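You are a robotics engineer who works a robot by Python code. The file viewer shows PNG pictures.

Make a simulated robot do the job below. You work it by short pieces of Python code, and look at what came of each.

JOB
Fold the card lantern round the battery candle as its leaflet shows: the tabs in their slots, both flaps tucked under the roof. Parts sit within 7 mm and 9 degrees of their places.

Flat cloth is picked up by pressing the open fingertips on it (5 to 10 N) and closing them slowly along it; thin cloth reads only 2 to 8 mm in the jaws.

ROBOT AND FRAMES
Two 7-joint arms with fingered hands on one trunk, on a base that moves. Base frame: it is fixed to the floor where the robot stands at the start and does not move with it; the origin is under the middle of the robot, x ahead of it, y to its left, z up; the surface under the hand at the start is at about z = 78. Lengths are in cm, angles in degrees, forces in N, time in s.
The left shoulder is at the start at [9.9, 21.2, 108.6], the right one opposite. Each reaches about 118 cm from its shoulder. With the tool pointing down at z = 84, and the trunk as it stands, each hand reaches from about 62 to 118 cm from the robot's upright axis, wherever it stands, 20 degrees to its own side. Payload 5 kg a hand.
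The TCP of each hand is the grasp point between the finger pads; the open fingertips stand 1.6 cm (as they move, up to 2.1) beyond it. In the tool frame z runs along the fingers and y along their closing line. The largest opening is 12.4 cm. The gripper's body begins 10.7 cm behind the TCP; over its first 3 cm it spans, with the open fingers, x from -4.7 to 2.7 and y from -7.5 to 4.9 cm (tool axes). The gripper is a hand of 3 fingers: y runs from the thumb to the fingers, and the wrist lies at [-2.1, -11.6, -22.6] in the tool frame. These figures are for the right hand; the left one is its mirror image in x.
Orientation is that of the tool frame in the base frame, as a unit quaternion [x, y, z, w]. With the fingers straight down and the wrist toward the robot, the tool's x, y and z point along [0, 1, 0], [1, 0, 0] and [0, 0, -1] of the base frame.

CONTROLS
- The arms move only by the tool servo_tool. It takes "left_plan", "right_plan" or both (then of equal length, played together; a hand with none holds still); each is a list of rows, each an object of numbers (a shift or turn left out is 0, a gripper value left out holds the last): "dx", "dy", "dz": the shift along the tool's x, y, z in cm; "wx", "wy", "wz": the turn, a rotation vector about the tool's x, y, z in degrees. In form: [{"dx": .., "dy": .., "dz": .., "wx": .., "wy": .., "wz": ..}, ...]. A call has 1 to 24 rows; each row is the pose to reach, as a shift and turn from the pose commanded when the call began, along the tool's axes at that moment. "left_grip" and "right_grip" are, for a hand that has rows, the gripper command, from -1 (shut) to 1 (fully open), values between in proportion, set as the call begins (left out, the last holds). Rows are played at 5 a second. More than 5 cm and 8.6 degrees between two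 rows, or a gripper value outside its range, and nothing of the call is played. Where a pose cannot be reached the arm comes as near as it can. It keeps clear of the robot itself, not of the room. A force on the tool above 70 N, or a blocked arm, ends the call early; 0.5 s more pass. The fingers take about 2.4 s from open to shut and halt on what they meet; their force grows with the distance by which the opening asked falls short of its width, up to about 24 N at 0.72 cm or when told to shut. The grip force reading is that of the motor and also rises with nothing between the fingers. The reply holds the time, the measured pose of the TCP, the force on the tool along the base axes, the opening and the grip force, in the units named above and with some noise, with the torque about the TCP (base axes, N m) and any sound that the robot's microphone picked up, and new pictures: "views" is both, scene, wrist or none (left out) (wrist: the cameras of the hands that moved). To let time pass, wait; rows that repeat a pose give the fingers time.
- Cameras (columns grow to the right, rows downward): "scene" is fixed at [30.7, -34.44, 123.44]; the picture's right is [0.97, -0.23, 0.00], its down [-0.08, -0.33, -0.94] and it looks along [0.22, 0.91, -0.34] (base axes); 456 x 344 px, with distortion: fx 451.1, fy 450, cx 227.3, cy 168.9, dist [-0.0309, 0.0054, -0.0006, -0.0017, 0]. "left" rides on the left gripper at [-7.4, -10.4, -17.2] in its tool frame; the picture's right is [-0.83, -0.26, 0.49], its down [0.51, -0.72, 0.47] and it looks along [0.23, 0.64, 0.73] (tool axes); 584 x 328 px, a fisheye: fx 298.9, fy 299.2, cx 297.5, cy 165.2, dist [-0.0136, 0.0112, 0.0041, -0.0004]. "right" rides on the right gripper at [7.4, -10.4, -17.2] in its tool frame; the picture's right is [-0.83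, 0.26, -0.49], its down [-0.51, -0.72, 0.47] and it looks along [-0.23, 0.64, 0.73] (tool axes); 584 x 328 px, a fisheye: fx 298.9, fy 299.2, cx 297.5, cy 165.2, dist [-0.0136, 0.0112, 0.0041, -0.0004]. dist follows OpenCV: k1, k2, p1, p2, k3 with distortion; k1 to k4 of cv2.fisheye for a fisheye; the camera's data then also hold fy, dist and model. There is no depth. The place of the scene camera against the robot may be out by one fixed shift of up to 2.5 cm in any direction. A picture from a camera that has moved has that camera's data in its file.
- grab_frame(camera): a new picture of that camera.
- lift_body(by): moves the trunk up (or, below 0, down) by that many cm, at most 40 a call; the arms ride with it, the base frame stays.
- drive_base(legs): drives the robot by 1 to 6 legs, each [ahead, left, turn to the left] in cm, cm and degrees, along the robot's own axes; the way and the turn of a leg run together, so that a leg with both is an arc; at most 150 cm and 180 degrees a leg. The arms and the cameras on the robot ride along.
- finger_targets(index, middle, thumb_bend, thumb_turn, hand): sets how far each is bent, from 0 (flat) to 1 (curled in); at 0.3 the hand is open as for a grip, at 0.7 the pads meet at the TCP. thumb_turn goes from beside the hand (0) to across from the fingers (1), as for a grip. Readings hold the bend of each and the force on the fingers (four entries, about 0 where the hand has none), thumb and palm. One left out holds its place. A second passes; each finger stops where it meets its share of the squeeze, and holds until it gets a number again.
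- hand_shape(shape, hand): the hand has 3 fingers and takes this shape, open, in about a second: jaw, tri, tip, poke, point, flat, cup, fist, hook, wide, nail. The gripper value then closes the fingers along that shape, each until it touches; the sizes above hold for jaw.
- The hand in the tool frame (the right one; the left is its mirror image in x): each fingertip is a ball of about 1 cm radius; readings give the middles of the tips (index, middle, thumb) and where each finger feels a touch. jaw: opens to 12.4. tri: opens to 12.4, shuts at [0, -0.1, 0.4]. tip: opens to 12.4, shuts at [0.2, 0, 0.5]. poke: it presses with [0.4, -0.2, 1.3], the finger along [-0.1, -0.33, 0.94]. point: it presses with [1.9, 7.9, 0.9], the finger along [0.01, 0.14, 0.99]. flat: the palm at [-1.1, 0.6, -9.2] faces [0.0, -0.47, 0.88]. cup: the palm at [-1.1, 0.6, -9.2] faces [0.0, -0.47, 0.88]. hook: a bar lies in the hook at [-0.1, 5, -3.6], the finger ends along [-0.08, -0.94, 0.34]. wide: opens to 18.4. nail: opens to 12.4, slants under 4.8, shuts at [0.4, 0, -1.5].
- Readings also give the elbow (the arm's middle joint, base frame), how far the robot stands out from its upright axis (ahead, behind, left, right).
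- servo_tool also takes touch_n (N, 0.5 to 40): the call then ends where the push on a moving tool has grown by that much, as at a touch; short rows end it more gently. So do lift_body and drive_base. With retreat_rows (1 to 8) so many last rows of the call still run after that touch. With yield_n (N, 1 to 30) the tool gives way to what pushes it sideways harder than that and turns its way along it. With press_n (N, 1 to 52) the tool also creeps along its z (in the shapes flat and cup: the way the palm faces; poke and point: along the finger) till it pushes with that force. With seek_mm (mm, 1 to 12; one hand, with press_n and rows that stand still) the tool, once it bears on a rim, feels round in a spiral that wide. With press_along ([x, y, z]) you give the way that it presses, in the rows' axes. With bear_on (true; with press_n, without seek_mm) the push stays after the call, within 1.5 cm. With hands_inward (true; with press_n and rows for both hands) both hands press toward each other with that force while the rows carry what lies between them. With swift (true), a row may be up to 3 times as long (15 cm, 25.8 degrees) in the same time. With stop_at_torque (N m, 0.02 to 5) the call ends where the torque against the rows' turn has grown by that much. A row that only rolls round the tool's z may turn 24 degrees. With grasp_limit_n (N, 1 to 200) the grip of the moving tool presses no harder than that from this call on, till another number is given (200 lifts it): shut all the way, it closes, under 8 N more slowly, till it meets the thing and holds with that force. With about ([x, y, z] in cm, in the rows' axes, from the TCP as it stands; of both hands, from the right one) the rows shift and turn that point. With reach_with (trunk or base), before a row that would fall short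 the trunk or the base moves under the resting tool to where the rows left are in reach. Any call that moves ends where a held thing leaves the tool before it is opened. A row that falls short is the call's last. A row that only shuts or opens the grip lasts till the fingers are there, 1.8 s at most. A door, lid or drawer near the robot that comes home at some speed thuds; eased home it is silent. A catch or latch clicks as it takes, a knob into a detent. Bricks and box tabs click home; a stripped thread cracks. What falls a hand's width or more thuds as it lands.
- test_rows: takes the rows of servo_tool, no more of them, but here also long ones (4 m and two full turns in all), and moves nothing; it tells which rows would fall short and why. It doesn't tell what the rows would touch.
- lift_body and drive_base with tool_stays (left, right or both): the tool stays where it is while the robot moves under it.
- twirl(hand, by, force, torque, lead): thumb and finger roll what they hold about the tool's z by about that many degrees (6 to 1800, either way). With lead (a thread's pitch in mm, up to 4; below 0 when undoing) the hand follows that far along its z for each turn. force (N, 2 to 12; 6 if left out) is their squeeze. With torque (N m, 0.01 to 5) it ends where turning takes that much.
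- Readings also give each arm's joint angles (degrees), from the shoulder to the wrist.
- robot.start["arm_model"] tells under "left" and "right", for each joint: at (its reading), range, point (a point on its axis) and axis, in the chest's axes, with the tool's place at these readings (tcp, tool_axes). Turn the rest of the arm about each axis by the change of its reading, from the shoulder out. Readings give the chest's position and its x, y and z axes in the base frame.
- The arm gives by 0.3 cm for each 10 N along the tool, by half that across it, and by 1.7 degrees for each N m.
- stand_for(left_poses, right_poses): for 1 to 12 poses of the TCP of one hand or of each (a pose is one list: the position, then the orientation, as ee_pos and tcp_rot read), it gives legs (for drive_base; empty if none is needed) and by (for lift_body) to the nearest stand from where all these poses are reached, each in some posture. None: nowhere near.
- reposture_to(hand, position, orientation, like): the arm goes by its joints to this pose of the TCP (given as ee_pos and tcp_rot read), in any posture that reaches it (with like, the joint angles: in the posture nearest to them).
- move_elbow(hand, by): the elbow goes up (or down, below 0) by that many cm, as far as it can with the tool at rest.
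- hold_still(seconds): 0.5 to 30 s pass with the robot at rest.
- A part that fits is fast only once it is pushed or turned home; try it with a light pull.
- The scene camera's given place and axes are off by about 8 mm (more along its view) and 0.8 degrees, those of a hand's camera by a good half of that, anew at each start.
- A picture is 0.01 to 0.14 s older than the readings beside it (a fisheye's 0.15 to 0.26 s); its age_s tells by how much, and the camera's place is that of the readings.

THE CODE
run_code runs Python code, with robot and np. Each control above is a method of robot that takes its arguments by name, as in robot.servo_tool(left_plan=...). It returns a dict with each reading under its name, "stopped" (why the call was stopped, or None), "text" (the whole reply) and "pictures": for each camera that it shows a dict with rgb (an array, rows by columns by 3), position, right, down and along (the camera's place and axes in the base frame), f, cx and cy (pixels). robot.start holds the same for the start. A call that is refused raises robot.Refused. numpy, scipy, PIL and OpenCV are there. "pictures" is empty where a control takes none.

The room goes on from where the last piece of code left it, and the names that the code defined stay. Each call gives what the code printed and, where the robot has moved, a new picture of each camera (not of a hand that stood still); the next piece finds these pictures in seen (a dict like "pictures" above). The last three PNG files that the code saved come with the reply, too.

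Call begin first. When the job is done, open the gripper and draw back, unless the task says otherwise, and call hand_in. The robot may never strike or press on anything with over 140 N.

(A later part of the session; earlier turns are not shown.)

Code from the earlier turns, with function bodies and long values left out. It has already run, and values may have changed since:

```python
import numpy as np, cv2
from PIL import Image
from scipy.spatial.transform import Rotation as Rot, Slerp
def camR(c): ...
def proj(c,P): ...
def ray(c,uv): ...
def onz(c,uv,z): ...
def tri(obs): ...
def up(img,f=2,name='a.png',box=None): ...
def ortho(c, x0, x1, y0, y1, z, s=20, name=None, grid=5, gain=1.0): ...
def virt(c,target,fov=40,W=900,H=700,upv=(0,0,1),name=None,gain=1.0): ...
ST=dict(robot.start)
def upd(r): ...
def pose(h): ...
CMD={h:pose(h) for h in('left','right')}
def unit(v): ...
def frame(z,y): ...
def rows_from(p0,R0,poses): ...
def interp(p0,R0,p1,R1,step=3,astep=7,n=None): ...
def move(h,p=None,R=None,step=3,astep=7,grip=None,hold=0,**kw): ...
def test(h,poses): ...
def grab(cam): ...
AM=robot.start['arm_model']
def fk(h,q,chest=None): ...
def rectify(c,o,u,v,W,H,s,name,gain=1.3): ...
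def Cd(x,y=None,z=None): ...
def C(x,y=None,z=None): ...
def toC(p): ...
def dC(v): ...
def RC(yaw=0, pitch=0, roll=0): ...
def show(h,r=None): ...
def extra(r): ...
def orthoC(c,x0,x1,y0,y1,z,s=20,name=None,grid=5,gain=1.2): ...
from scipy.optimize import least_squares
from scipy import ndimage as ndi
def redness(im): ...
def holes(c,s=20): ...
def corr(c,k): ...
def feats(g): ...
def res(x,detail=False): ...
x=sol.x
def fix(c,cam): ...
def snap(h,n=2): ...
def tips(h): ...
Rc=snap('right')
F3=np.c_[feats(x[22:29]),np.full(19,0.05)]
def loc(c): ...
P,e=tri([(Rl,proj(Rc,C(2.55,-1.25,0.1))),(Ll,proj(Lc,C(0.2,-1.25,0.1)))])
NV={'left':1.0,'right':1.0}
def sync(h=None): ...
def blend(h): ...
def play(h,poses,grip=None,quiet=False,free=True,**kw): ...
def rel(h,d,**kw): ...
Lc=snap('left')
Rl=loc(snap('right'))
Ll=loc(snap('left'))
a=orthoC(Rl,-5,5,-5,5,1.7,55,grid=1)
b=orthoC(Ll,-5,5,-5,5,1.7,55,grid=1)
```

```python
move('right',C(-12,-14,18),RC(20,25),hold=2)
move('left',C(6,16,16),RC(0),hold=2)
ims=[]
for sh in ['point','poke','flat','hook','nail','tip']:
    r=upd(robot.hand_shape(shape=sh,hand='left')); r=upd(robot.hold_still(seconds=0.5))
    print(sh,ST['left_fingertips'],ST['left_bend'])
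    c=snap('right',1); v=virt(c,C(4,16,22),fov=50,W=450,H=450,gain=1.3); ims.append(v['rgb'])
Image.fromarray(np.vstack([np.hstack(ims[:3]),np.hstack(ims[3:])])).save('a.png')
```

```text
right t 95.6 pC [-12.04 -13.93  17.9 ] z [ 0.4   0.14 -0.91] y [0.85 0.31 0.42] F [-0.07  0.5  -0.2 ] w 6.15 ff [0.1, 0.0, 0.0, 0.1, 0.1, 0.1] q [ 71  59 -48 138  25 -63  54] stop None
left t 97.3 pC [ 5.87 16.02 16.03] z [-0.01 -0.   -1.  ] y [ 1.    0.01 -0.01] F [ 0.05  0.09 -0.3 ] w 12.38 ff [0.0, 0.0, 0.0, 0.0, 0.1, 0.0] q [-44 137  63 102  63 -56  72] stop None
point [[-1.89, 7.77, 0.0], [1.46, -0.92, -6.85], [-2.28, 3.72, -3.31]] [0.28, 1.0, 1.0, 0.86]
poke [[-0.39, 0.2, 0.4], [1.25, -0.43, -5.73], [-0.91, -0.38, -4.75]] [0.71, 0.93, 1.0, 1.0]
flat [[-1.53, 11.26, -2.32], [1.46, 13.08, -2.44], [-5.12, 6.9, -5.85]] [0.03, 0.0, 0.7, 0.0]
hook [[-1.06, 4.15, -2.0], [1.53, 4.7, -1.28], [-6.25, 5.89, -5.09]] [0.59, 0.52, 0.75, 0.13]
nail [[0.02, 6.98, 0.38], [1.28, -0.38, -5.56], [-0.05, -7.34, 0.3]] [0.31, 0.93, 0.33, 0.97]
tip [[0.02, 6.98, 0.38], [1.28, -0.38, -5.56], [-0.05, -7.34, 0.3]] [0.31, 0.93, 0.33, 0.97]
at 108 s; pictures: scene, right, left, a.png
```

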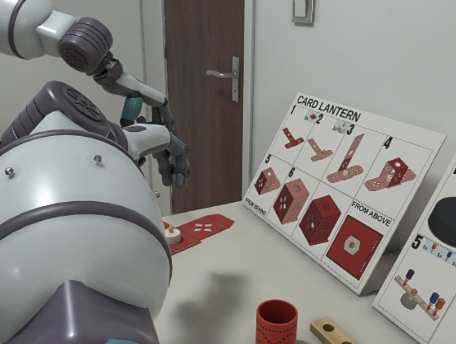

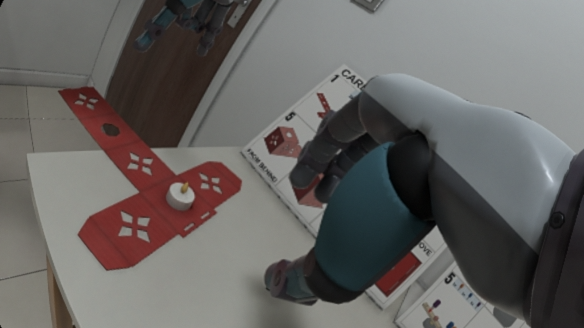

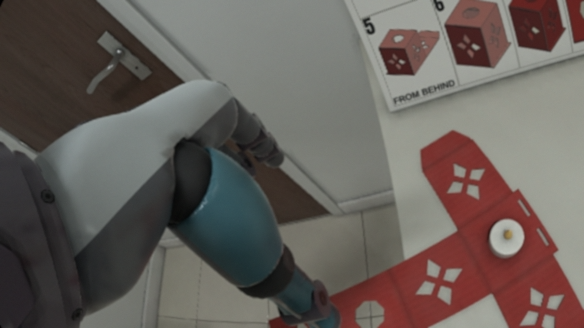

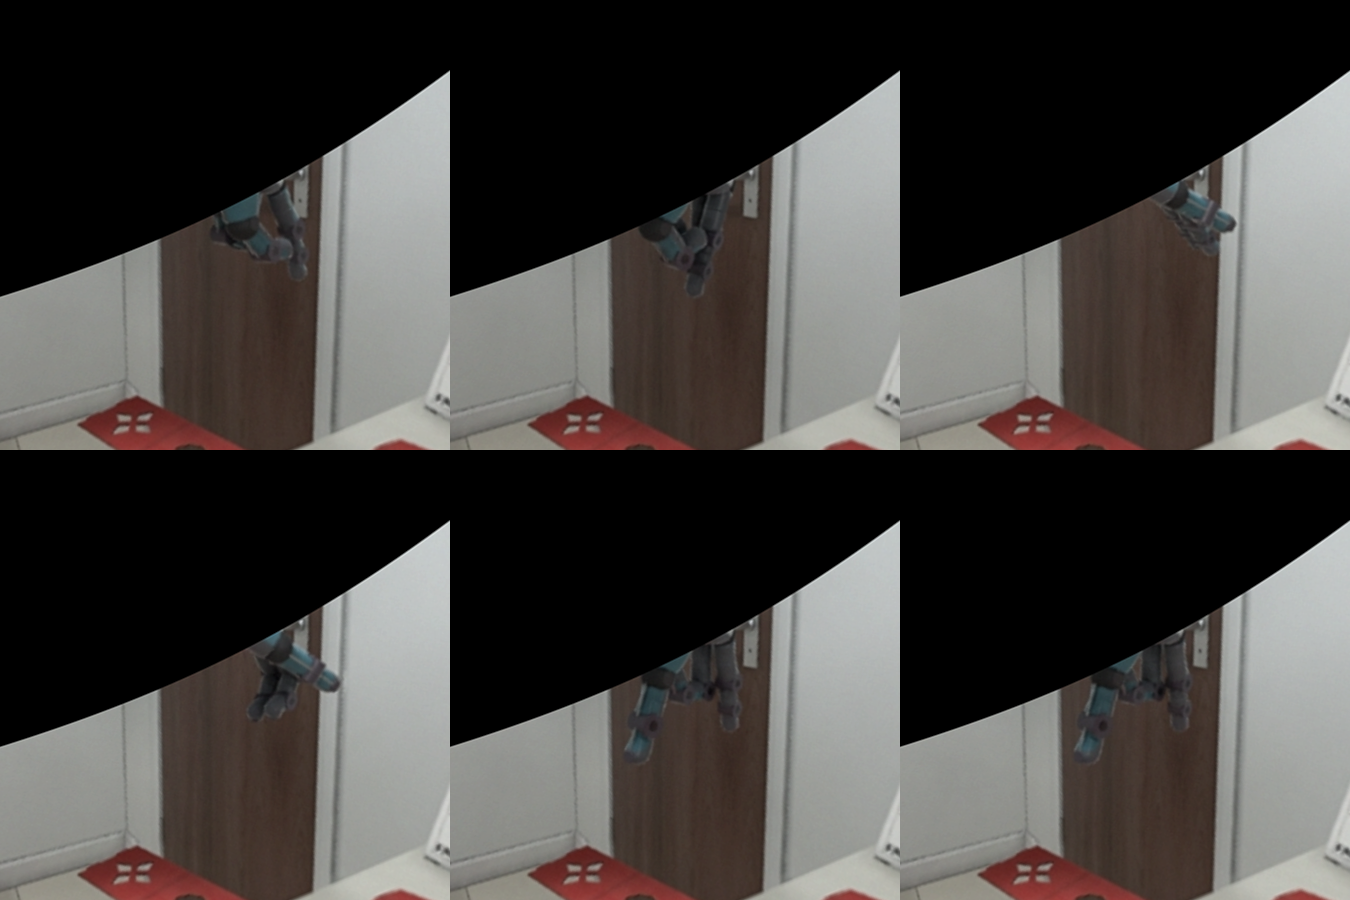

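```python
move('right',C(-4,-12,24),RC(45,50),hold=2)
move('left',C(4,14,16),RC(-20),hold=2)
def sideview(h,c,name=None,s=16):
    p,R=pose(h); M=R.as_matrix()
    im=rectify(c,p+M[:,1]*-16+M[:,2]*-24,M[:,1],M[:,2],32,28,s,None,1.5)
    for y in range(-15,16,5):
        cv2.putText(im,str(y),(int((y+16)*s),12),0,.4,(255,0,0),1)
        for z in range(-20,5,5):
            cv2.drawMarker(im,(int((y+16)*s),int((z+24)*s)),(255,0,0),cv2.MARKER_CROSS,6,1); cv2.putText(im,str(z),(0,int((z+24)*s)),0,.4,(255,0,0),1)
    return im
ims=[]
for sh,g in [('nail',-1),('point',None),('poke',None),('flat',None),('jaw',-1),('tip',-1)]:
    r=upd(robot.hand_shape(shape=sh,hand='left'))
    if g is not None: move('left',grip=g,hold=8,quiet=True,grasp_limit_n=10)
    print(sh,ST['left_fingertips'],ST['left_bend'])
    c=snap('right',1); ims.append(sideview('left',c,s=14))
print(pose('left')[1].inv().apply(c['position']-pose('left')[0]))
Image.fromarray(np.vstack([np.hstack(ims[:3]),np.hstack(ims[3:])])).save('a.png')
```

```text
right t 111.4 pC [ -3.99 -12.03  23.97] z [ 0.55  0.54 -0.64] y [0.45 0.45 0.77] F [-0.2  -0.57  0.1 ] w 6.15 ff [0.1, 0.0, 0.1, 0.0, 0.0, 0.0] q [ 76  63 -54 121  34 -10  37] stop None
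left t 112.5 pC [ 3.86 13.82 16.02] z [ 0.    0.01 -1.  ] y [ 0.94 -0.34  0.  ] F [-0.08  0.27 -1.1 ] w 11.14 ff [0.0, 0.1, 0.0, 0.0, 0.1, 0.0] q [-42 135  63 104  70 -45  50] stop None
nail [[-0.75, 0.48, -1.56], [1.39, -0.26, -6.97], [-0.35, -1.0, -1.68]] [0.76, 1.0, 0.54, 1.0]
point [[-1.93, 8.22, -0.28], [1.37, -1.01, -6.31], [-2.49, 3.91, -3.37]] [0.25, 0.97, 1.0, 0.61]
poke [[-0.39, 0.69, 0.63], [1.31, -0.45, -5.01], [-1.27, -0.14, -4.62]] [0.68, 0.9, 1.0, 0.95]
flat [[-1.38, 11.55, -2.54], [1.57, 12.7, -1.96], [-5.3, 6.82, -5.74]] [0.02, 0.02, 0.34, 0.19]
jaw [[-0.98, 6.14, 0.47], [1.54, 0.59, 0.52], [0.0, -0.66, 0.37]] [0.37, 0.71, 0.74, 1.0]
tip [[-0.49, 0.49, 0.54], [1.32, -0.37, -6.94], [0.07, -1.04, 0.33]] [0.68, 1.0, 0.7, 1.0]
[-41.76 -13.49 -11.06]
at 138 s; pictures: scene, right, left, a.png
```

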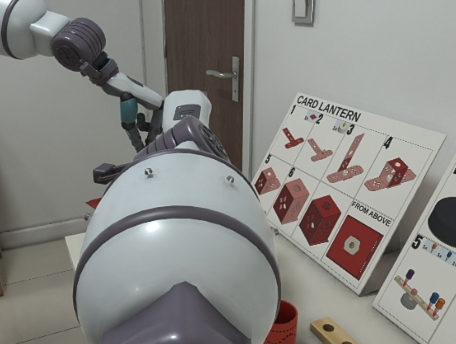

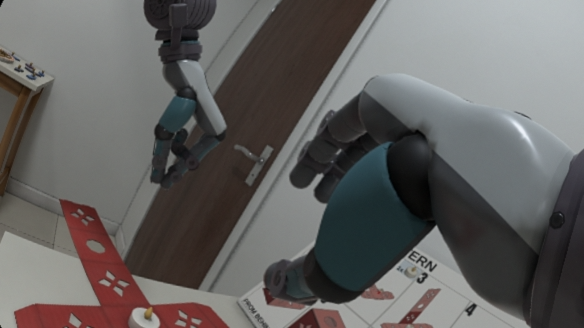

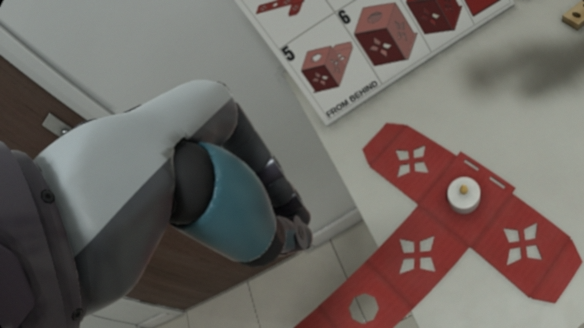

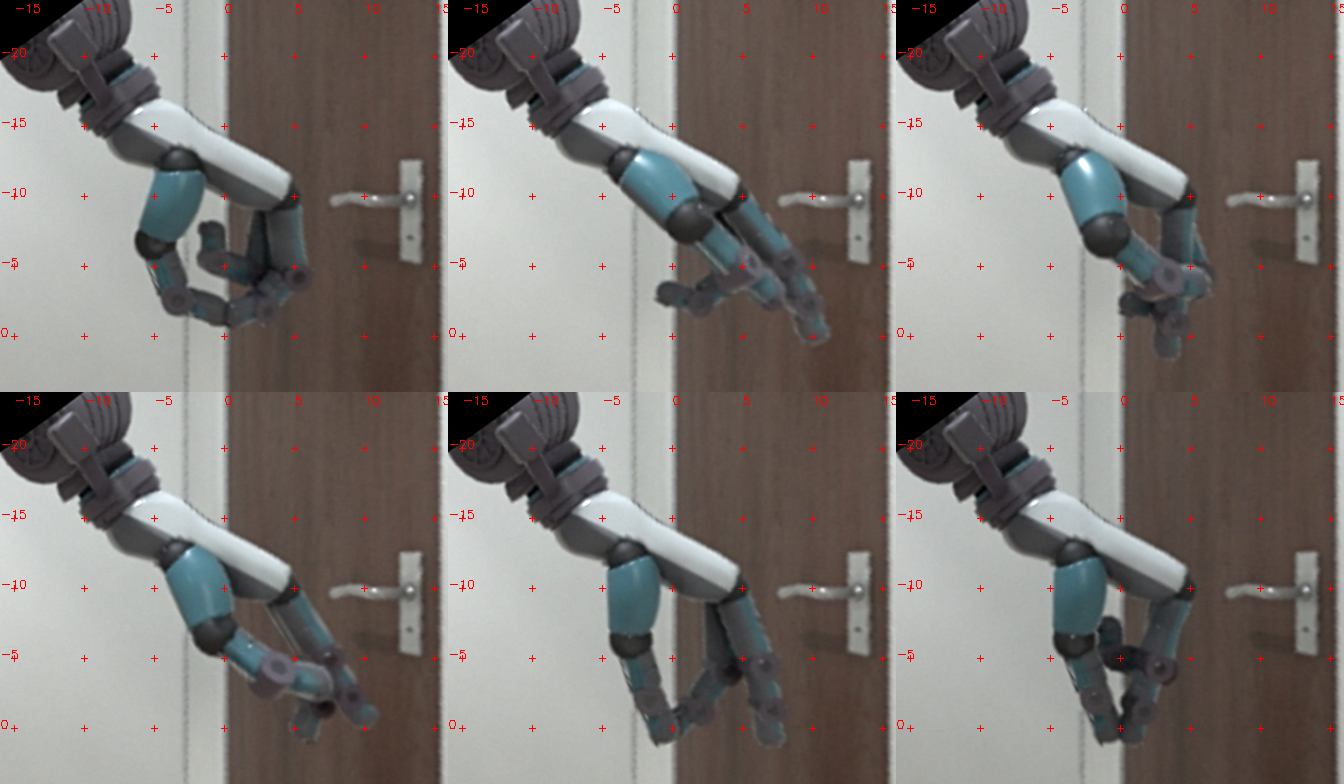

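```python
def tcp_for(h,pC,R,pt): return C(pC)-R.apply(pt)
def tipmove(h,pC,R=None,i=0,pt=None,**kw):
    if R is None: R=CMD[h][1]
    if pt is None: pt=np.array(ST[h+'_fingertips'][i])
    p0,R0=CMD[h]; t0=p0+R0.apply(pt)
    step=kw.pop('step',3); astep=kw.pop('astep',7); hold=kw.pop('hold',0)
    ps=[(p-Rr.apply(pt),Rr) for p,Rr in interp(t0,R0,C(pC),R,step,astep)]
    ps+=[ps[-1]]*hold
    return play(h,ps,**kw)
upd(robot.hand_shape(shape='point',hand='left')); upd(robot.hand_shape(shape='point',hand='right'))
upd(robot.hold_still(seconds=1.5))
upd(robot.finger_targets(index=0,hand='left')); upd(robot.hold_still(seconds=1))
print(ST['left_fingertips'],ST['left_bend'],ST['right_fingertips'],ST['right_bend'])
c=snap('right',1); Image.fromarray(sideview('left',c,s=20)).save('a.png')
tipmove('left',(-8,26,14),RC(-50,30),hold=1)
tipmove('right',(-3.2,-1.5,7),RC(15,18),hold=2)
print(tips('right'),tips('left')); print(toC(ST['left_elbow']),toC(ST['right_elbow']))
```

```text
[[-1.33, 8.6, -0.26], [1.46, -0.84, -6.87], [-2.29, 3.71, -3.23]] [0.22, 1.0, 1.0, 0.87] [[1.9, 7.69, 0.01], [-1.38, -0.96, -6.87], [2.27, 3.69, -3.11]] [0.29, 1.0, 1.0, 0.86]
left t 148.3 pC [-11.82  32.51   9.41] z [ 0.32 -0.39 -0.87] y [ 0.56 -0.66  0.5 ] F [ 0.33 -0.64 -0.5 ] w 5.29 ff [0.0, 0.0, 0.0, 0.0, 0.0, 0.1] q [-65  96  72 113 160 -18 -88] stop None
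right t 150.8 pC [-9.93 -5.39  4.49] z [ 0.3   0.08 -0.95] y [0.92 0.25 0.31] F [ 0.08 -0.27 -0.3 ] w 11.92 ff [0.0, 0.0, 0.1, 0.0, 0.1, 0.1] q [ 64  40 -54 127  11 -72  52] stop None
[[ -3.36  -1.65   6.84]
 [-12.5   -7.51  10.73]
 [ -8.06  -2.53   8.58]] [[ -7.57  25.14  16.41]
 [-13.33  36.67  14.97]
 [-12.53  29.84  14.11]]
[-60.81  68.04  39.64] [-45.93 -50.3   10.87]
at 151 s; pictures: scene, right, left, a.png
```

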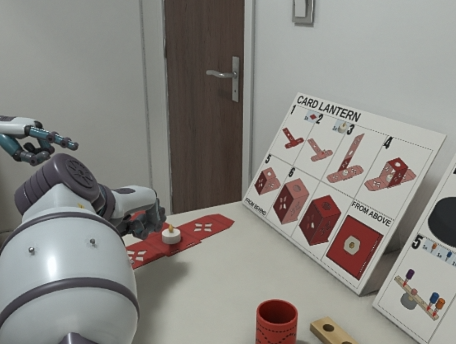

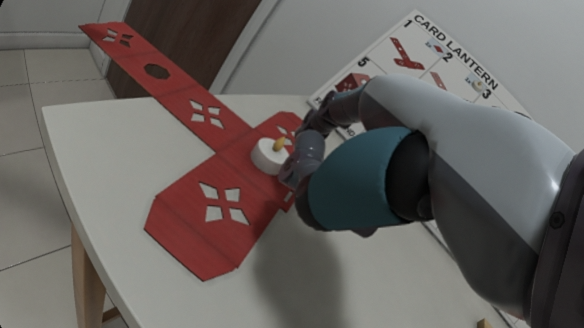

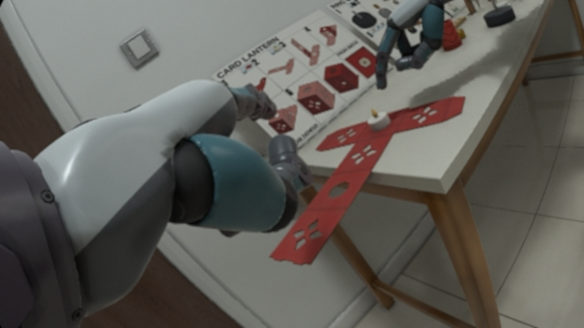

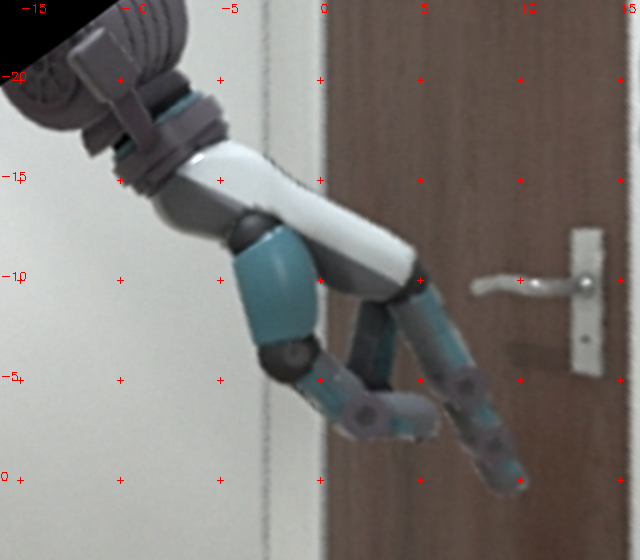

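```python
r=upd(robot.move_elbow(hand='right',by=14)); extra(r); print(toC(ST['right_elbow']))
upd(robot.hold_still(seconds=1))
print(ST['left_fingertips'],ST['left_bend'],ST['right_fingertips'],ST['right_bend'])
pt=np.array(ST['left_fingertips'][0])
def arc(th,rho,off=1.05,x=0):
    t=np.radians(th); return np.array([x,4+rho*np.cos(t)+off*np.sin(t),0.05+rho*np.sin(t)-off*np.cos(t)])
way=[((-8,26,-3),RC(-50,45)),((0,15,-3),RC(-50,45)),(arc(30,10),RC(-50,38)),(arc(60,9),RC(-50,28)),(arc(90,8.3),RC(-50,22)),(arc(120,8.3),RC(-50,15))]
test('left',[(tcp_for('left',p,R,pt),R) for p,R in way]);
```

```text
[-38.66 -54.45  24.46]
[[-1.65, 11.8, -2.92], [1.46, -0.84, -6.87], [-2.29, 3.71, -3.23]] [0.01, 1.0, 1.0, 0.87] [[1.9, 7.69, 0.01], [-1.38, -0.96, -6.87], [2.27, 3.69, -3.11]] [0.29, 1.0, 1.0, 0.86]
left hand would fall short: row 1, 2, 3, 4 (row 1: joint 1, 5 at its end (1 is at the shoulder); short by 21.8 cm and 15.0 degrees; another posture of the arm reaches the last pose; with reach_with the robot looks for a place from which the rows are in reach)
left fingertips at the last pose, as now bent (base frame): [[39.8, 48.8, 85.8], [28.6, 56.2, 86.4], [32.2, 50.9, 84.1]]
at 153 s; pictures: scene, left
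```

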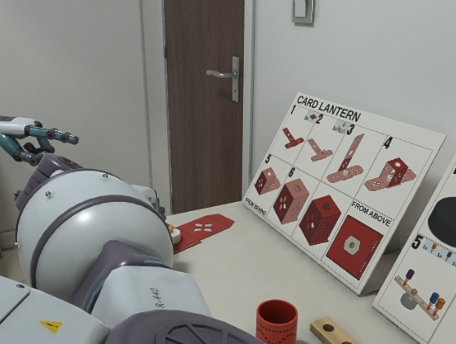

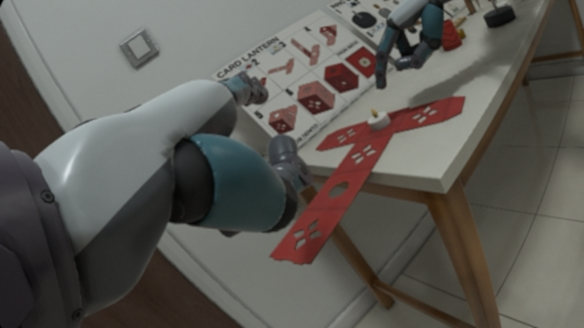

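```python
RNG=np.array(AM['left']['range'])
def ik(h,p,R,q0,chest=None,iters=60,center=0.0):
    q=np.array(q0,float); T=R.as_matrix()
    for it in range(iters):
        pp,TT,pts,axs=fk(h,q,chest)
        e=np.r_[p-pp,30*Rot.from_matrix(T@TT.T).as_rotvec()]
        J=np.vstack([np.cross(axs,pp-pts).T,30*axs.T])
        Ji=J.T@np.linalg.inv(J@J.T+1.0*np.eye(6))
        dq=np.degrees(Ji@e)
        if center and it<iters-8:
            g=np.where(q-RNG[:,0]<25,25-(q-RNG[:,0]),0)-np.where(RNG[:,1]-q<25,25-(RNG[:,1]-q),0)
            dq+=(np.eye(7)-Ji@J)@g*center
        m=np.abs(dq).max()
        if m>15: dq*=15/m
        q=np.clip(q+dq,RNG[:,0],RNG[:,1])
        if not center and np.linalg.norm(e)<0.02: break
    return q,np.linalg.norm(e),pts
def margin(q): return np.minimum(q-RNG[:,0],RNG[:,1]-q).min()
def sols(h,p,R,n=40,chest=None,seed=0):
    rs=np.random.RandomState(seed); out=[]
    for i in range(n):
        q0=np.array([40,40,0,90,0,0,0])+rs.uniform(-1,1,7)*np.array([80,45,100,30,150,80,160])
        q,e,pts=ik(h,p,R,np.clip(q0,RNG[:,0],RNG[:,1]),chest)
        if e<0.1: out.append((q,toC(pts[3])))
    return out
def plan(h,poses,n=30,chest=None,top=10):
    res_=[]
    for q,el in sols(h,*poses[0],n=n,chest=chest):
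        qs=[q]; ok=True; els=[el]
        for p,R in poses[1:]:
            q,e,pts=ik(h,p,R,q,chest,iters=25)
            if e>0.2: ok=False;break
            qs.append(q); els.append(toC(pts[3]))
        if ok: res_.append((min(margin(k) for k in qs),qs,els))
    res_.sort(key=lambda a:-a[0])
    for m,qs,els in res_[:top]: print('%.0f'%m,np.round(qs[0]).astype(int),np.round(qs[-1]).astype(int),np.round(els[0]),np.round(els[-1]))
    return res_
ps=[(tcp_for('left',p,R,pt),R) for p,R in way]
rs_=plan('left',ps,n=50,top=20)
```

```text
33 [ 26  29   7  87 112 -57 -89] [ 54  36 -27 111  57 -61 -14] [-68.  44.  -0.] [-50.  47.   6.]
33 [ 26  32   4  87 115 -55 -90] [ 56  39 -31 111  58 -58 -11] [-68.  46.   1.] [-49.  50.   9.]
33 [ 26  37  -2  87 123 -49 -94] [ 63  46 -43 111  61 -50  -6] [-68.  50.   3.] [-48.  54.  14.]
33 [ 26  38  -3  87 124 -49 -94] [ 64  47 -44 111  61 -49  -5] [-68.  50.   4.] [-47.  54.  14.]
33 [ 26  38  -3  87 124 -49 -94] [ 64  47 -44 111  61 -49  -5] [-68.  50.   4.] [-47.  54.  14.]
32 [ 30  15  22  87  94 -73 -85] [ 47  15  -7 111  48 -80 -29] [-65.  34.  -4.] [-52.  33.  -2.]
20 [ 37   3  36  87  81 -87 -85] [ 47  -2   6 111  37 -92 -43] [-61.  26.  -5.] [-52.  19.  -3.]
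20 [ 66  67 -80  87  29  39  29] [ 128   50 -127  111   33  -12   56] [-55.  63.  24.] [-36.  56.  44.]
19 [ 64  67 -77  87  27  38  30] [ 129   50 -128  111   30  -11   60] [-56.  63.  24.] [-36.  56.  44.]
15 [  39    0   41   87 -104   91   94] [  48   -8   11  111 -147   96  132] [-59.  23.  -5.] [-51.  15.  -3.]
15 [ 57  66 -67  87  20  37  35] [ 131   48 -132  111   20  -10   71] [-57.  63.  22.] [-35.  55.  46.]
14 [ 55  65 -64  87  18  37  37] [ 132   48 -133  111   18  -10   74] [-58.  63.  21.] [-35.  55.  46.]
13 [ 53  65 -62  87  16  36  38] [ 132   48 -134  111   15  -10   77] [-58.  63.  21.] [-35.  54.  46.]
13 [ 52  65 -61  87  15  36  39] [ 133   48 -134  111   14  -10   78] [-58.  63.  21.] [-35.  54.  46.]
11 [ 48  64 -55  87   9  36  43] [ 134   47 -136  111    8  -10   85] [-60.  62.  20.] [-35.  54.  47.]
11 [ 47  63 -52  87   7  36  44] [ 134   46 -136  111    5  -10   88] [-60.  62.  19.] [-34.  54.  47.]
9 [ 42  61 -46  87   1  35  49] [ 135   46 -138  111   -2  -10   96] [-61.  62.  18.] [-34.  53.  48.]
9 [ 42  61 -45  87   0  35  49] [ 135   45 -138  111   -2  -10   97] [-61.  62.  18.] [-34.  53.  48.]
8 [ 40  60 -42  87  -4  35  52] [ 136   45 -139  111   -7  -10  102] [-62.  61.  17.] [-34.  53.  49.]
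6 [  89   66 -111   87 -133  -45 -163] [ 108   56 -102  111 -123   22 -157] [-50.  63.  29.] [-40.  58.  35.]
at 153 s; pictures: none, as the robot has not moved
```

```python
tipmove('left',(-8,42,26),RC(-40,20),hold=1)
R1=RC(-45,35); p1=tcp_for('left',(-8,42,22),R1,pt)
q,e,_=ik('left',p1,R1,[26,37,-2,87,123,-49,-94],center=0.2); print(q,e)
r=upd(robot.reposture_to(hand='left',position=list(p1),orientation=list(R1.as_quat()),like=list(q))); extra(r)
CMD['left']=(p1,R1); NV['left']=0.2; show('left'); print(toC(ST['left_elbow']),tips('left'))
test('left',ps);
```

```text
left t 155.5 pC [-14.79  49.92  19.37] z [ 0.26 -0.22 -0.94] y [ 0.72 -0.6   0.34] F [ 0.47  0.43 -0.2 ] w 6.64 ff [0.0, 0.0, 0.1, 0.0, 0.0, 0.1] q [-46  82  72 109 126 -40 -48] stop None
[ 13.16  65.97  19.01 101.23 127.97 -47.23 -65.75] 9.674678031733124e-15
left t 159.5 pC [-12.51  48.71  12.78] z [ 0.4  -0.4  -0.82] y [ 0.58 -0.58  0.57] F [ 0.34 -0.42  0.2 ] w 6.64 ff [0.0, 0.0, 0.0, 0.0, 0.1, 0.0] q [ 14  64  19 101 125 -49 -64] stop None
[-70.82  64.3   21.68] [[ -7.98  41.88  21.91]
 [-14.74  53.01  17.94]
 [-13.26  46.25  17.56]]
every row is in reach
left fingertips at the last pose, as now bent (base frame): [[39.8, 48.8, 85.8], [28.6, 56.3, 86.3], [32.2, 51.0, 84.0]]
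at 159 s; pictures: scene, left
```

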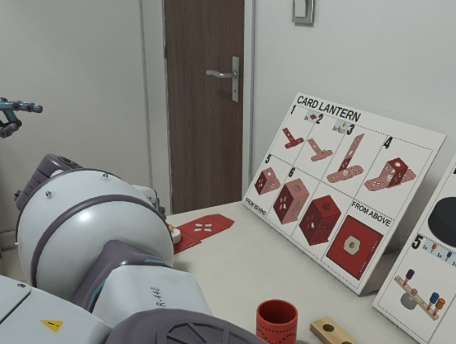

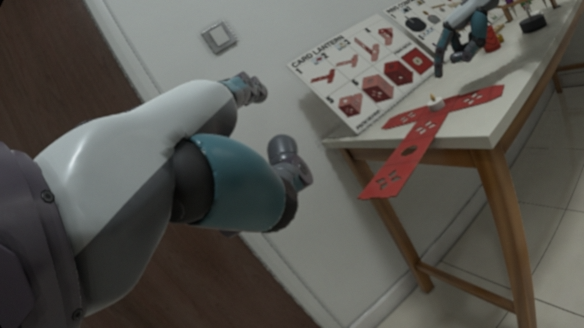

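```python
lib3=r'''
G=dict(hy=4.02,Hb=9.0,Lr=8.0,Hf=8.88,tab=0.22,hx=4.25,Hs=8.72,Lf=2.75,sw=4.04,ww=3.97,zm=0.08)
NAMES=['dx','dy','dyaw','a1','a2','a3','s1','f1','s2','f2','dz','rx','ry']
CS={k:0.0 for k in NAMES}
def petals(cu):
    out=[]
    for d in((1,0),(-1,0),(0,1),(0,-1)):
        d=np.array(d);n=np.array([-d[1],d[0]]);c=np.array([cu,0])
        out.append(np.array([c+d*0.5,c+d*1.4+n*0.85,c+d*2.9,c+d*1.4-n*0.85]))
    return out
def panels(s):
    g=G; P={}
    Rw=Rot.from_euler('z',s['dyaw'],degrees=True)*Rot.from_euler('xy',[s['rx'],s['ry']],degrees=True); t=np.array([s['dx'],s['dy'],g['zm']+s['dz']])
    def add(n,o,u,v,outer,holes): P[n]=dict(o=Rw.apply(o)+t,u=Rw.apply(u),v=Rw.apply(v),outer=np.array(outer,float),holes=holes)
    X=np.array([1.,0,0]);Y=np.array([0,1.,0]);Z=np.array([0,0,1.])
    add('floor',np.zeros(3),X,Y,[(g['hx'],g['hy']),(-g['hx'],g['hy']),(-g['hx'],-4.77),(g['hx'],-4.77)],[np.array([(a*0.9,-4.24),(a*3.12,-4.24),(a*3.12,-3.82),(a*0.9,-3.82)]) for a in(1,-1)])
    o=Y*g['hy'];a=0;w=g['sw']
    for n,k,L in(('back','a1',g['Hb']),('roof','a2',g['Lr']),('front','a3',g['Hf'])):
        a+=np.radians(s[k]);u=Y*np.cos(a)+Z*np.sin(a)
        outer=[(0,-w),(L,-w),(L,w),(0,w)]
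        if n=='front': outer=[(0,-w),(L,-w),(L,-2.9),(L+g['tab'],-2.8),(L+g['tab'],-1.2),(L,-1.1),(L,1.1),(L,1.1),(L+g['tab'],1.2),(L+g['tab'],2.8),(L,2.9),(L,w),(0,w)]
        H=petals(4.49) if n!='roof' else [np.array([(4+1.78*np.cos(b),1.78*np.sin(b)) for b in np.arange(8)*np.pi/4])]
        add(n,o,u,X,outer,H);o=o+u*L
    for n,sg,k1,k2 in(('far',1,'s1','f1'),('near',-1,'s2','f2')):
        o=X*sg*g['hx'];a=np.radians(s[k1]);u=X*sg*np.cos(a)+Z*np.sin(a);w=g['ww']
        add(n,o,u,Y,[(0,-w),(g['Hs'],-w),(g['Hs'],w),(0,w)],petals(4.47));o=o+u*g['Hs']
        a+=np.radians(s[k2]);u=X*sg*np.cos(a)+Z*np.sin(a)
        add(n+'flap',o,u,Y,[(0,-3.92),(g['Lf'],-2.65),(g['Lf'],2.65),(0,3.92)],[])
    return P
def p3(p,uv): uv=np.asarray(uv,float); return p['o']+uv[...,:1]*p['u']+uv[...,1:2]*p['v']
def dens(poly,d=0.5):
    out=[]
    for a,b in zip(poly,np.roll(poly,-1,0)):
        n=max(1,int(np.linalg.norm(b-a)/d)); out+=[a+(b-a)*i/n for i in range(n)]
    return np.array(out)
def rmask(c,s,ss=3):
    H,W=c['rgb'].shape[:2]; M=np.zeros((H*ss,W*ss),np.uint8)
    for n,p in panels(s).items():
        m=np.zeros_like(M)
        f=lambda poly: np.round(np.clip((proj(c,C(p3(p,dens(poly))))+.5)*ss-.5,-5000,5000)*16).astype(np.int32)
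        cv2.fillPoly(m,[f(p['outer'])],1,shift=4)
        for h in p['holes']: cv2.fillPoly(m,[f(h)],0,shift=4)
        M|=m
    return M
def edgepts():
    E=[]
    for n,p in panels(CS).items():
        for k,poly in enumerate([p['outer']]+p['holes']):
            A=np.sum(poly[:,0]*np.roll(poly[:,1],-1)-poly[:,1]*np.roll(poly[:,0],-1))
            for a,b in zip(poly,np.roll(poly,-1,0)):
                L=np.linalg.norm(b-a)
                if L<0.8: continue
                t=(b-a)/L; nn=np.array([t[1],-t[0]])*np.sign(A)*(1 if k==0 else -1); m=max(1,int(L/0.45)-1)
                for i in range(m): E.append((n,a+(b-a)*(i+1)/(m+1),t,nn))
    return E
EP=edgepts(); EPn=np.array([e[0] for e in EP]); EPu=np.array([e[1] for e in EP]); EPt=np.array([e[2] for e in EP]); EPo=np.array([e[3] for e in EP])
def ep3(s,uv):
    out=np.zeros((len(uv),3))
    for n,p in panels(s).items(): k=EPn==n; out[k]=p3(p,uv[k])
    return C(out)
def match(c,s,N):
    u=proj(c,ep3(s,EPu)); t=proj(c,ep3(s,EPu+0.05*EPt))-u; o=proj(c,ep3(s,EPu+0.05*EPo))-u
    t/=np.linalg.norm(t,axis=1)[:,None]+1e-9; n=np.c_[t[:,1],-t[:,0]]; n*=np.sign((n*o).sum(1)+1e-12)[:,None]
    M=rmask(c,s); H,W=c['rgb'].shape[:2]
    ok=(u[:,0]>3)&(u[:,0]<W-4)&(u[:,1]>3)&(u[:,1]<H-4)
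    def samp(I,q,ss=1,order=1): return ndi.map_coordinates(I,[(q[...,1]+.5)*ss-.5,(q[...,0]+.5)*ss-.5],order=order,mode='nearest')
    ok&=(samp(M,u+n*1.0,3,0)==0)&(samp(M,u+n*2.0,3,0)==0)&(samp(M,u-n*0.7,3,0)==1)
    f=c['rgb'].astype(np.float32); rd=redness(c['rgb']); df=f[...,0]-(f[...,1]+f[...,2])/2
    ds=np.arange(-N-2,N+2.01,0.25); q=u[:,None]+n[:,None]*ds[None,:,None]
    A=samp(df,q); B=samp(rd,q); g=-np.gradient(A,axis=1); g=ndi.gaussian_filter1d(g,2.5,axis=1)
    d=np.zeros(len(u))
    for i in np.where(ok)[0]:
        k=[j for j in range(8,len(ds)-8) if g[i,j]>=g[i,j-1] and g[i,j]>g[i,j+1] and B[i,j-6]>0.45 and B[i,j+8]<0.33]
        if not k: ok[i]=False; continue
        j=min(k,key=lambda j:abs(ds[j])); d[i]=ds[j]
    return np.where(ok)[0],u+n*d[:,None],n
def fit(cams,free,s=None,Ns=(10,6,3,2),verbose=True,sig=None,camfree=True):
    s=dict(CS if s is None else s); s0=dict(s); ks=np.zeros((len(cams),6))
    sg=dict(dx=1,dy=1,dyaw=10,dz=1,rx=5,ry=5); sg.update(sig or {})
    for N in Ns:
        ms=[match(corr(c,k),s,N) for c,k in zip(cams,ks)]
        def f(x):
            t=dict(s); t.update(zip(free,x[:len(free)])); P=ep3(t,EPu); out=[]
            for j,(c,(i,q,n)) in enumerate(zip(cams,ms)):
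                k=x[len(free)+6*j:len(free)+6*j+6]
                e=((proj(corr(c,k),P[i])-q[i])*n[i]).sum(1)/(0.25*N)
                out+=[np.sign(e)*np.sqrt(np.log1p(e*e))*0.6,k/(np.array([.12,.12,.12,.18,.18,.18])*((1 if camfree else 0.05) if c.get('cam')!='scene' else 0.2))]
            out.append([(t[k]-s0[k])/sg.get(k,40) for k in free])
            return np.concatenate(out)
        r=least_squares(f,np.r_[[s[k] for k in free],ks.ravel()],diff_step=None,x_scale='jac',max_nfev=30)
        s.update(zip(free,r.x[:len(free)])); ks=r.x[len(free):].reshape(-1,6)
    sd=np.sqrt(np.diag(np.linalg.pinv(r.jac.T@r.jac)))
    if verbose: print('fit',' '.join('%s=%.2f(%.2f)'%(k,s[k],e) for k,e in zip(free,sd)),'n',[len(m[0]) for m in ms])
    return s,[corr(c,k) for c,k in zip(cams,ks)]
def overlay(c,s=None,target=None,fov=50,W=660,H=600,gain=1.35,draw=True,pts=None):
    s=CS if s is None else s
    v=virt(c,C(target if target is not None else (s['dx'],s['dy'],5)),fov,W,H,upv=(0,0,1) if abs(unit(C(0,0,5)-c['position'])[2])<0.93 else Cd(1,0,0),gain=gain); im=v['rgb'].copy()
    if draw:
        for n,p in panels(s).items():
            for poly in [p['outer']]+p['holes']:
                cv2.polylines(im,[np.round(np.clip(proj(v,C(p3(p,poly))),-5000,5000)*16).astype(np.int32)],True,(0,255,0),1,cv2.LINE_AA,shift=4)
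    if pts is not None:
        for q in pts:
            u=proj(v,C(q)); cv2.circle(im,(int(u[0]),int(u[1])),int(v['f']/np.linalg.norm(C(q)-v['position'])),(255,255,0),1,cv2.LINE_AA)
    return im
def save(name,*rows):
    Image.fromarray(np.vstack([np.hstack(r) for r in rows])).save(name)
'''
open('lib3.py','w').write(lib3); exec(lib3)
tipmove('right',(-3.2,-1.5,1.9),RC(15,18),step=1.5,hold=2)
Rc=snap('right'); Lc=snap('left')
s,cc=fit([Rc,Lc],['dx','dy','dyaw','a1','a2'])
save('a.png',[overlay(cc[0],s,(0,3,2),60,pts=tips('right')),overlay(cc[1],s,(0,3,2),30,pts=tips('right'))])
```

```text
right t 160.8 pC [-9.91 -5.2  -0.51] z [ 0.3   0.08 -0.95] y [0.92 0.25 0.31] F [-0.56  0.43  0.3 ] w 11.92 ff [0.1, 0.1, 0.0, 0.0, 0.0, 0.0] q [ 87  47 -86 124   7 -65  76] stop None
fit dx=-0.05(0.11) dy=0.02(0.13) dyaw=0.08(0.16) a1=-0.15(0.24) a2=0.16(0.32) n [206, 227]
at 161 s; pictures: scene, right, a.png
```

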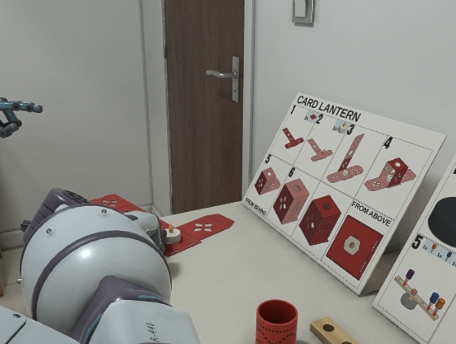

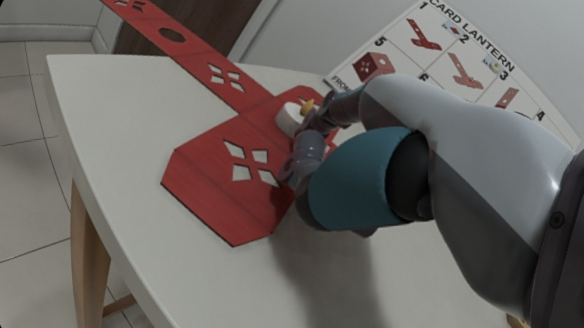

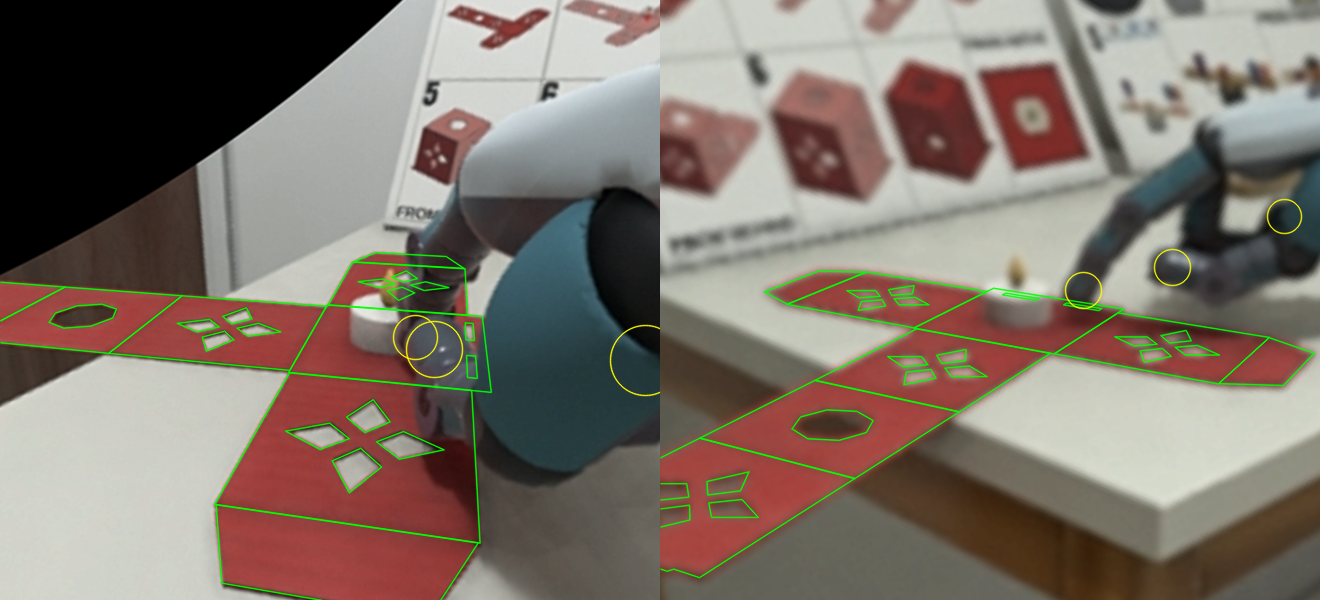

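```python
def press(h,n,d=(0,0,-1),rows=8,bear=True,**kw):
    p,R=CMD[h]
    return play(h,[(p,R)]*rows,press_n=n,press_along=[float(v) for v in R.inv().apply(Cd(unit(d)))],bear_on=bear,**kw)
press('right',4); print(tips('right'))
tipmove('left',(-8,27,8),RC(-50,45))
tipmove('left',(-8,27,-3),RC(-50,45),hold=1)
print(tips('left'),toC(ST['left_elbow'])); show('right')
Rc=snap('right'); Lc=snap('left')
save('a.png',[overlay(Rc,CS,(0,8,2),70,pts=tips('left')),overlay(Lc,CS,(0,10,0),60,pts=tips('left'))])
```

```text
>> right_touch: [[1.86, 7.57, 0.69], -, -]
right t 162.9 pC [-9.71 -5.36 -1.68] z [ 0.3   0.08 -0.95] y [0.92 0.25 0.32] F [-0.24  0.59  3.4 ] w 0.0 ff [2.6, 0.0, 0.0, 0.0, 0.1, 0.0] q [ 86  47 -86 123   5 -64  77] stop None
[[ -2.91  -1.56   0.85]
 [-12.26  -7.58   4.68]
 [ -7.86  -2.51   2.43]]
   >> right_touch: [[1.88, 7.53, 0.66], -, -]
left t 165.0 pC [-10.7   32.84  -2.41] z [ 0.46 -0.54 -0.71] y [ 0.45 -0.54  0.71] F [-0.37 -0.25  0.2 ] w 6.64 ff [0.1, 0.1, 0.0, 0.0, 0.0, 0.0] q [ 24  44   1  98 121 -46 -81] stop None
   >> right_touch: [[1.97, 7.5, 0.66], -, -]
left t 166.2 pC [-10.79  32.97 -13.5 ] z [ 0.46 -0.54 -0.71] y [ 0.45 -0.54  0.71] F [-0.6  -0.47 -0.3 ] w 6.65 ff [0.0, 0.0, 0.0, 0.0, 0.1, 0.1] q [ 26  36  -1  86 123 -51 -94] stop None
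[[ -8.07  27.07  -3.09]
 [-13.23  38.06  -9.24]
 [-12.35  31.22  -8.61]] [-68.03  49.55   3.07]
right t 166.2 pC [-9.65 -5.35 -1.67] z [ 0.31  0.08 -0.95] y [0.92 0.25 0.32] F [1.08 1.12 3.3 ] w 11.9 ff [3.4, 0.0, 0.0, 0.1, 0.1, 0.0] q [ 85  47 -86 123   5 -64  77] stop None
at 166 s; pictures: scene, right, left, a.png
```

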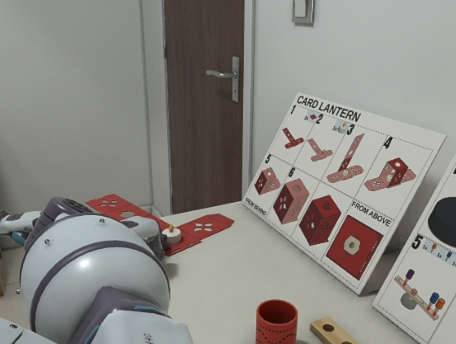

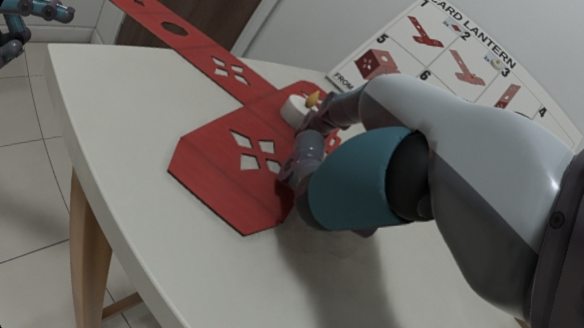

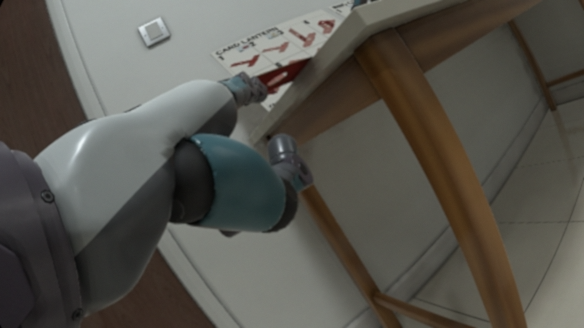

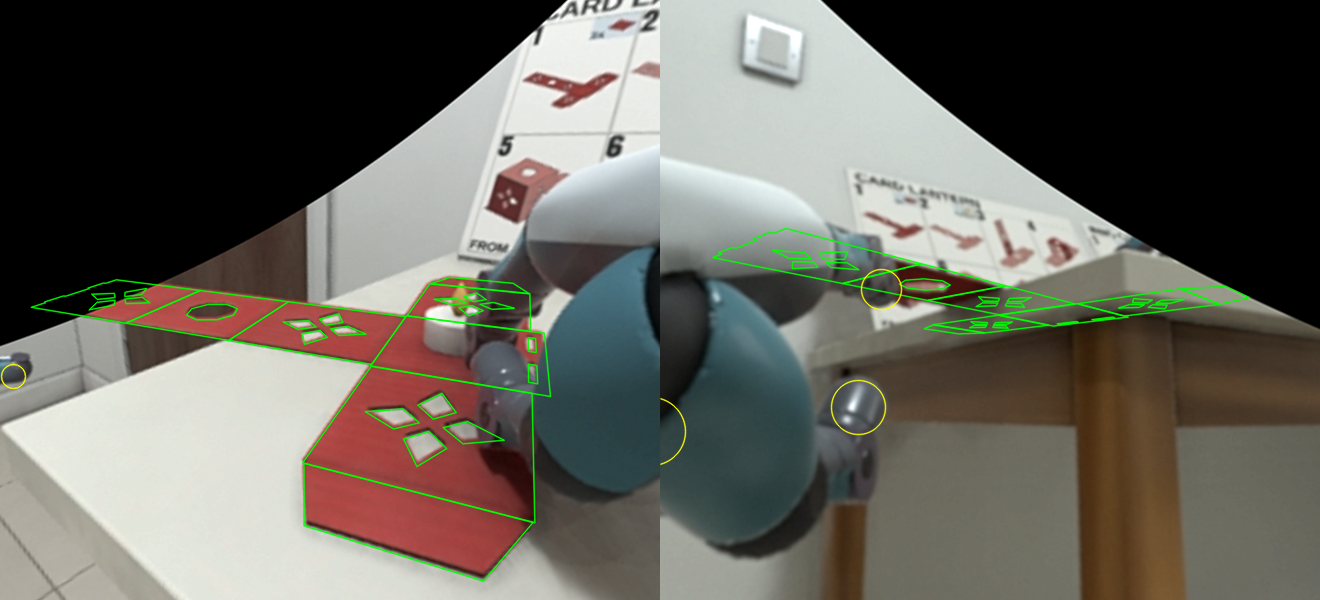

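```python
pt=np.array(ST['left_fingertips'][0])
tipmove('left',(0,14.8,-3),RC(-50,45),step=2,hold=1)
print(tips('left'))
Lc=snap('left'); up(Lc,1.5,'b.png')
ps=[(tcp_for('left',(0,14.6,z),RC(-50,45),pt),RC(-50,45)) for z in(-2.4,-1.8)]
for th in np.arange(0,46,3):
    R=RC(-50,45-th*0.28); ps.append((tcp_for('left',arc(th,10.3-th/45*0.8,off=1.4),R,pt),R))
play('left',ps+[ps[-1]]*2)
Rc=snap('right'); Lc=snap('left')
s,cc=fit([Rc,Lc],['dx','dy','dyaw','a1','a2','a3'],dict(CS,a1=45),Ns=(20,10,6,3,2))
save('a.png',[overlay(cc[0],s,(0,8,6),70,pts=tips('left')),overlay(cc[1],s,(0,8,6),70,pts=tips('left'))])
```

```text
>> right_touch: [[1.86, 7.5, 0.67], -, -]
left t 168.4 pC [ -2.8   20.8  -13.41] z [ 0.46 -0.54 -0.71] y [ 0.45 -0.54  0.71] F [-0.2   0.46  1.1 ] w 6.65 ff [0.1, 0.0, 0.0, 0.0, 0.0, 0.0] q [ 37  30 -12  84 114 -43 -87] stop None
[[-0.05 14.91 -3.  ]
 [-5.2  25.91 -9.15]
 [-4.34 19.06 -8.51]]
   >> left_touch: [[-1.86, 13.05, -3.13], -, -] | right_touch: [[1.96, 7.52, 0.64], -, -]
left t 172.8 pC [-4.22 19.19 -3.01] z [ 0.34 -0.41 -0.84] y [ 0.55 -0.65  0.53] F [-0.4   1.14 -0.7 ] w 6.84 ff [0.6, 0.0, 0.0, 0.0, 0.0, 0.0] q [ 45  47 -25 102  91 -34 -46] stop None
fit dx=0.22(0.09) dy=-0.13(0.10) dyaw=-0.74(0.14) a1=44.64(0.25) a2=1.41(0.48) a3=-0.19(0.51) n [163, 258]
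at 173 s; pictures: scene, right, left, b.png, a.png
```

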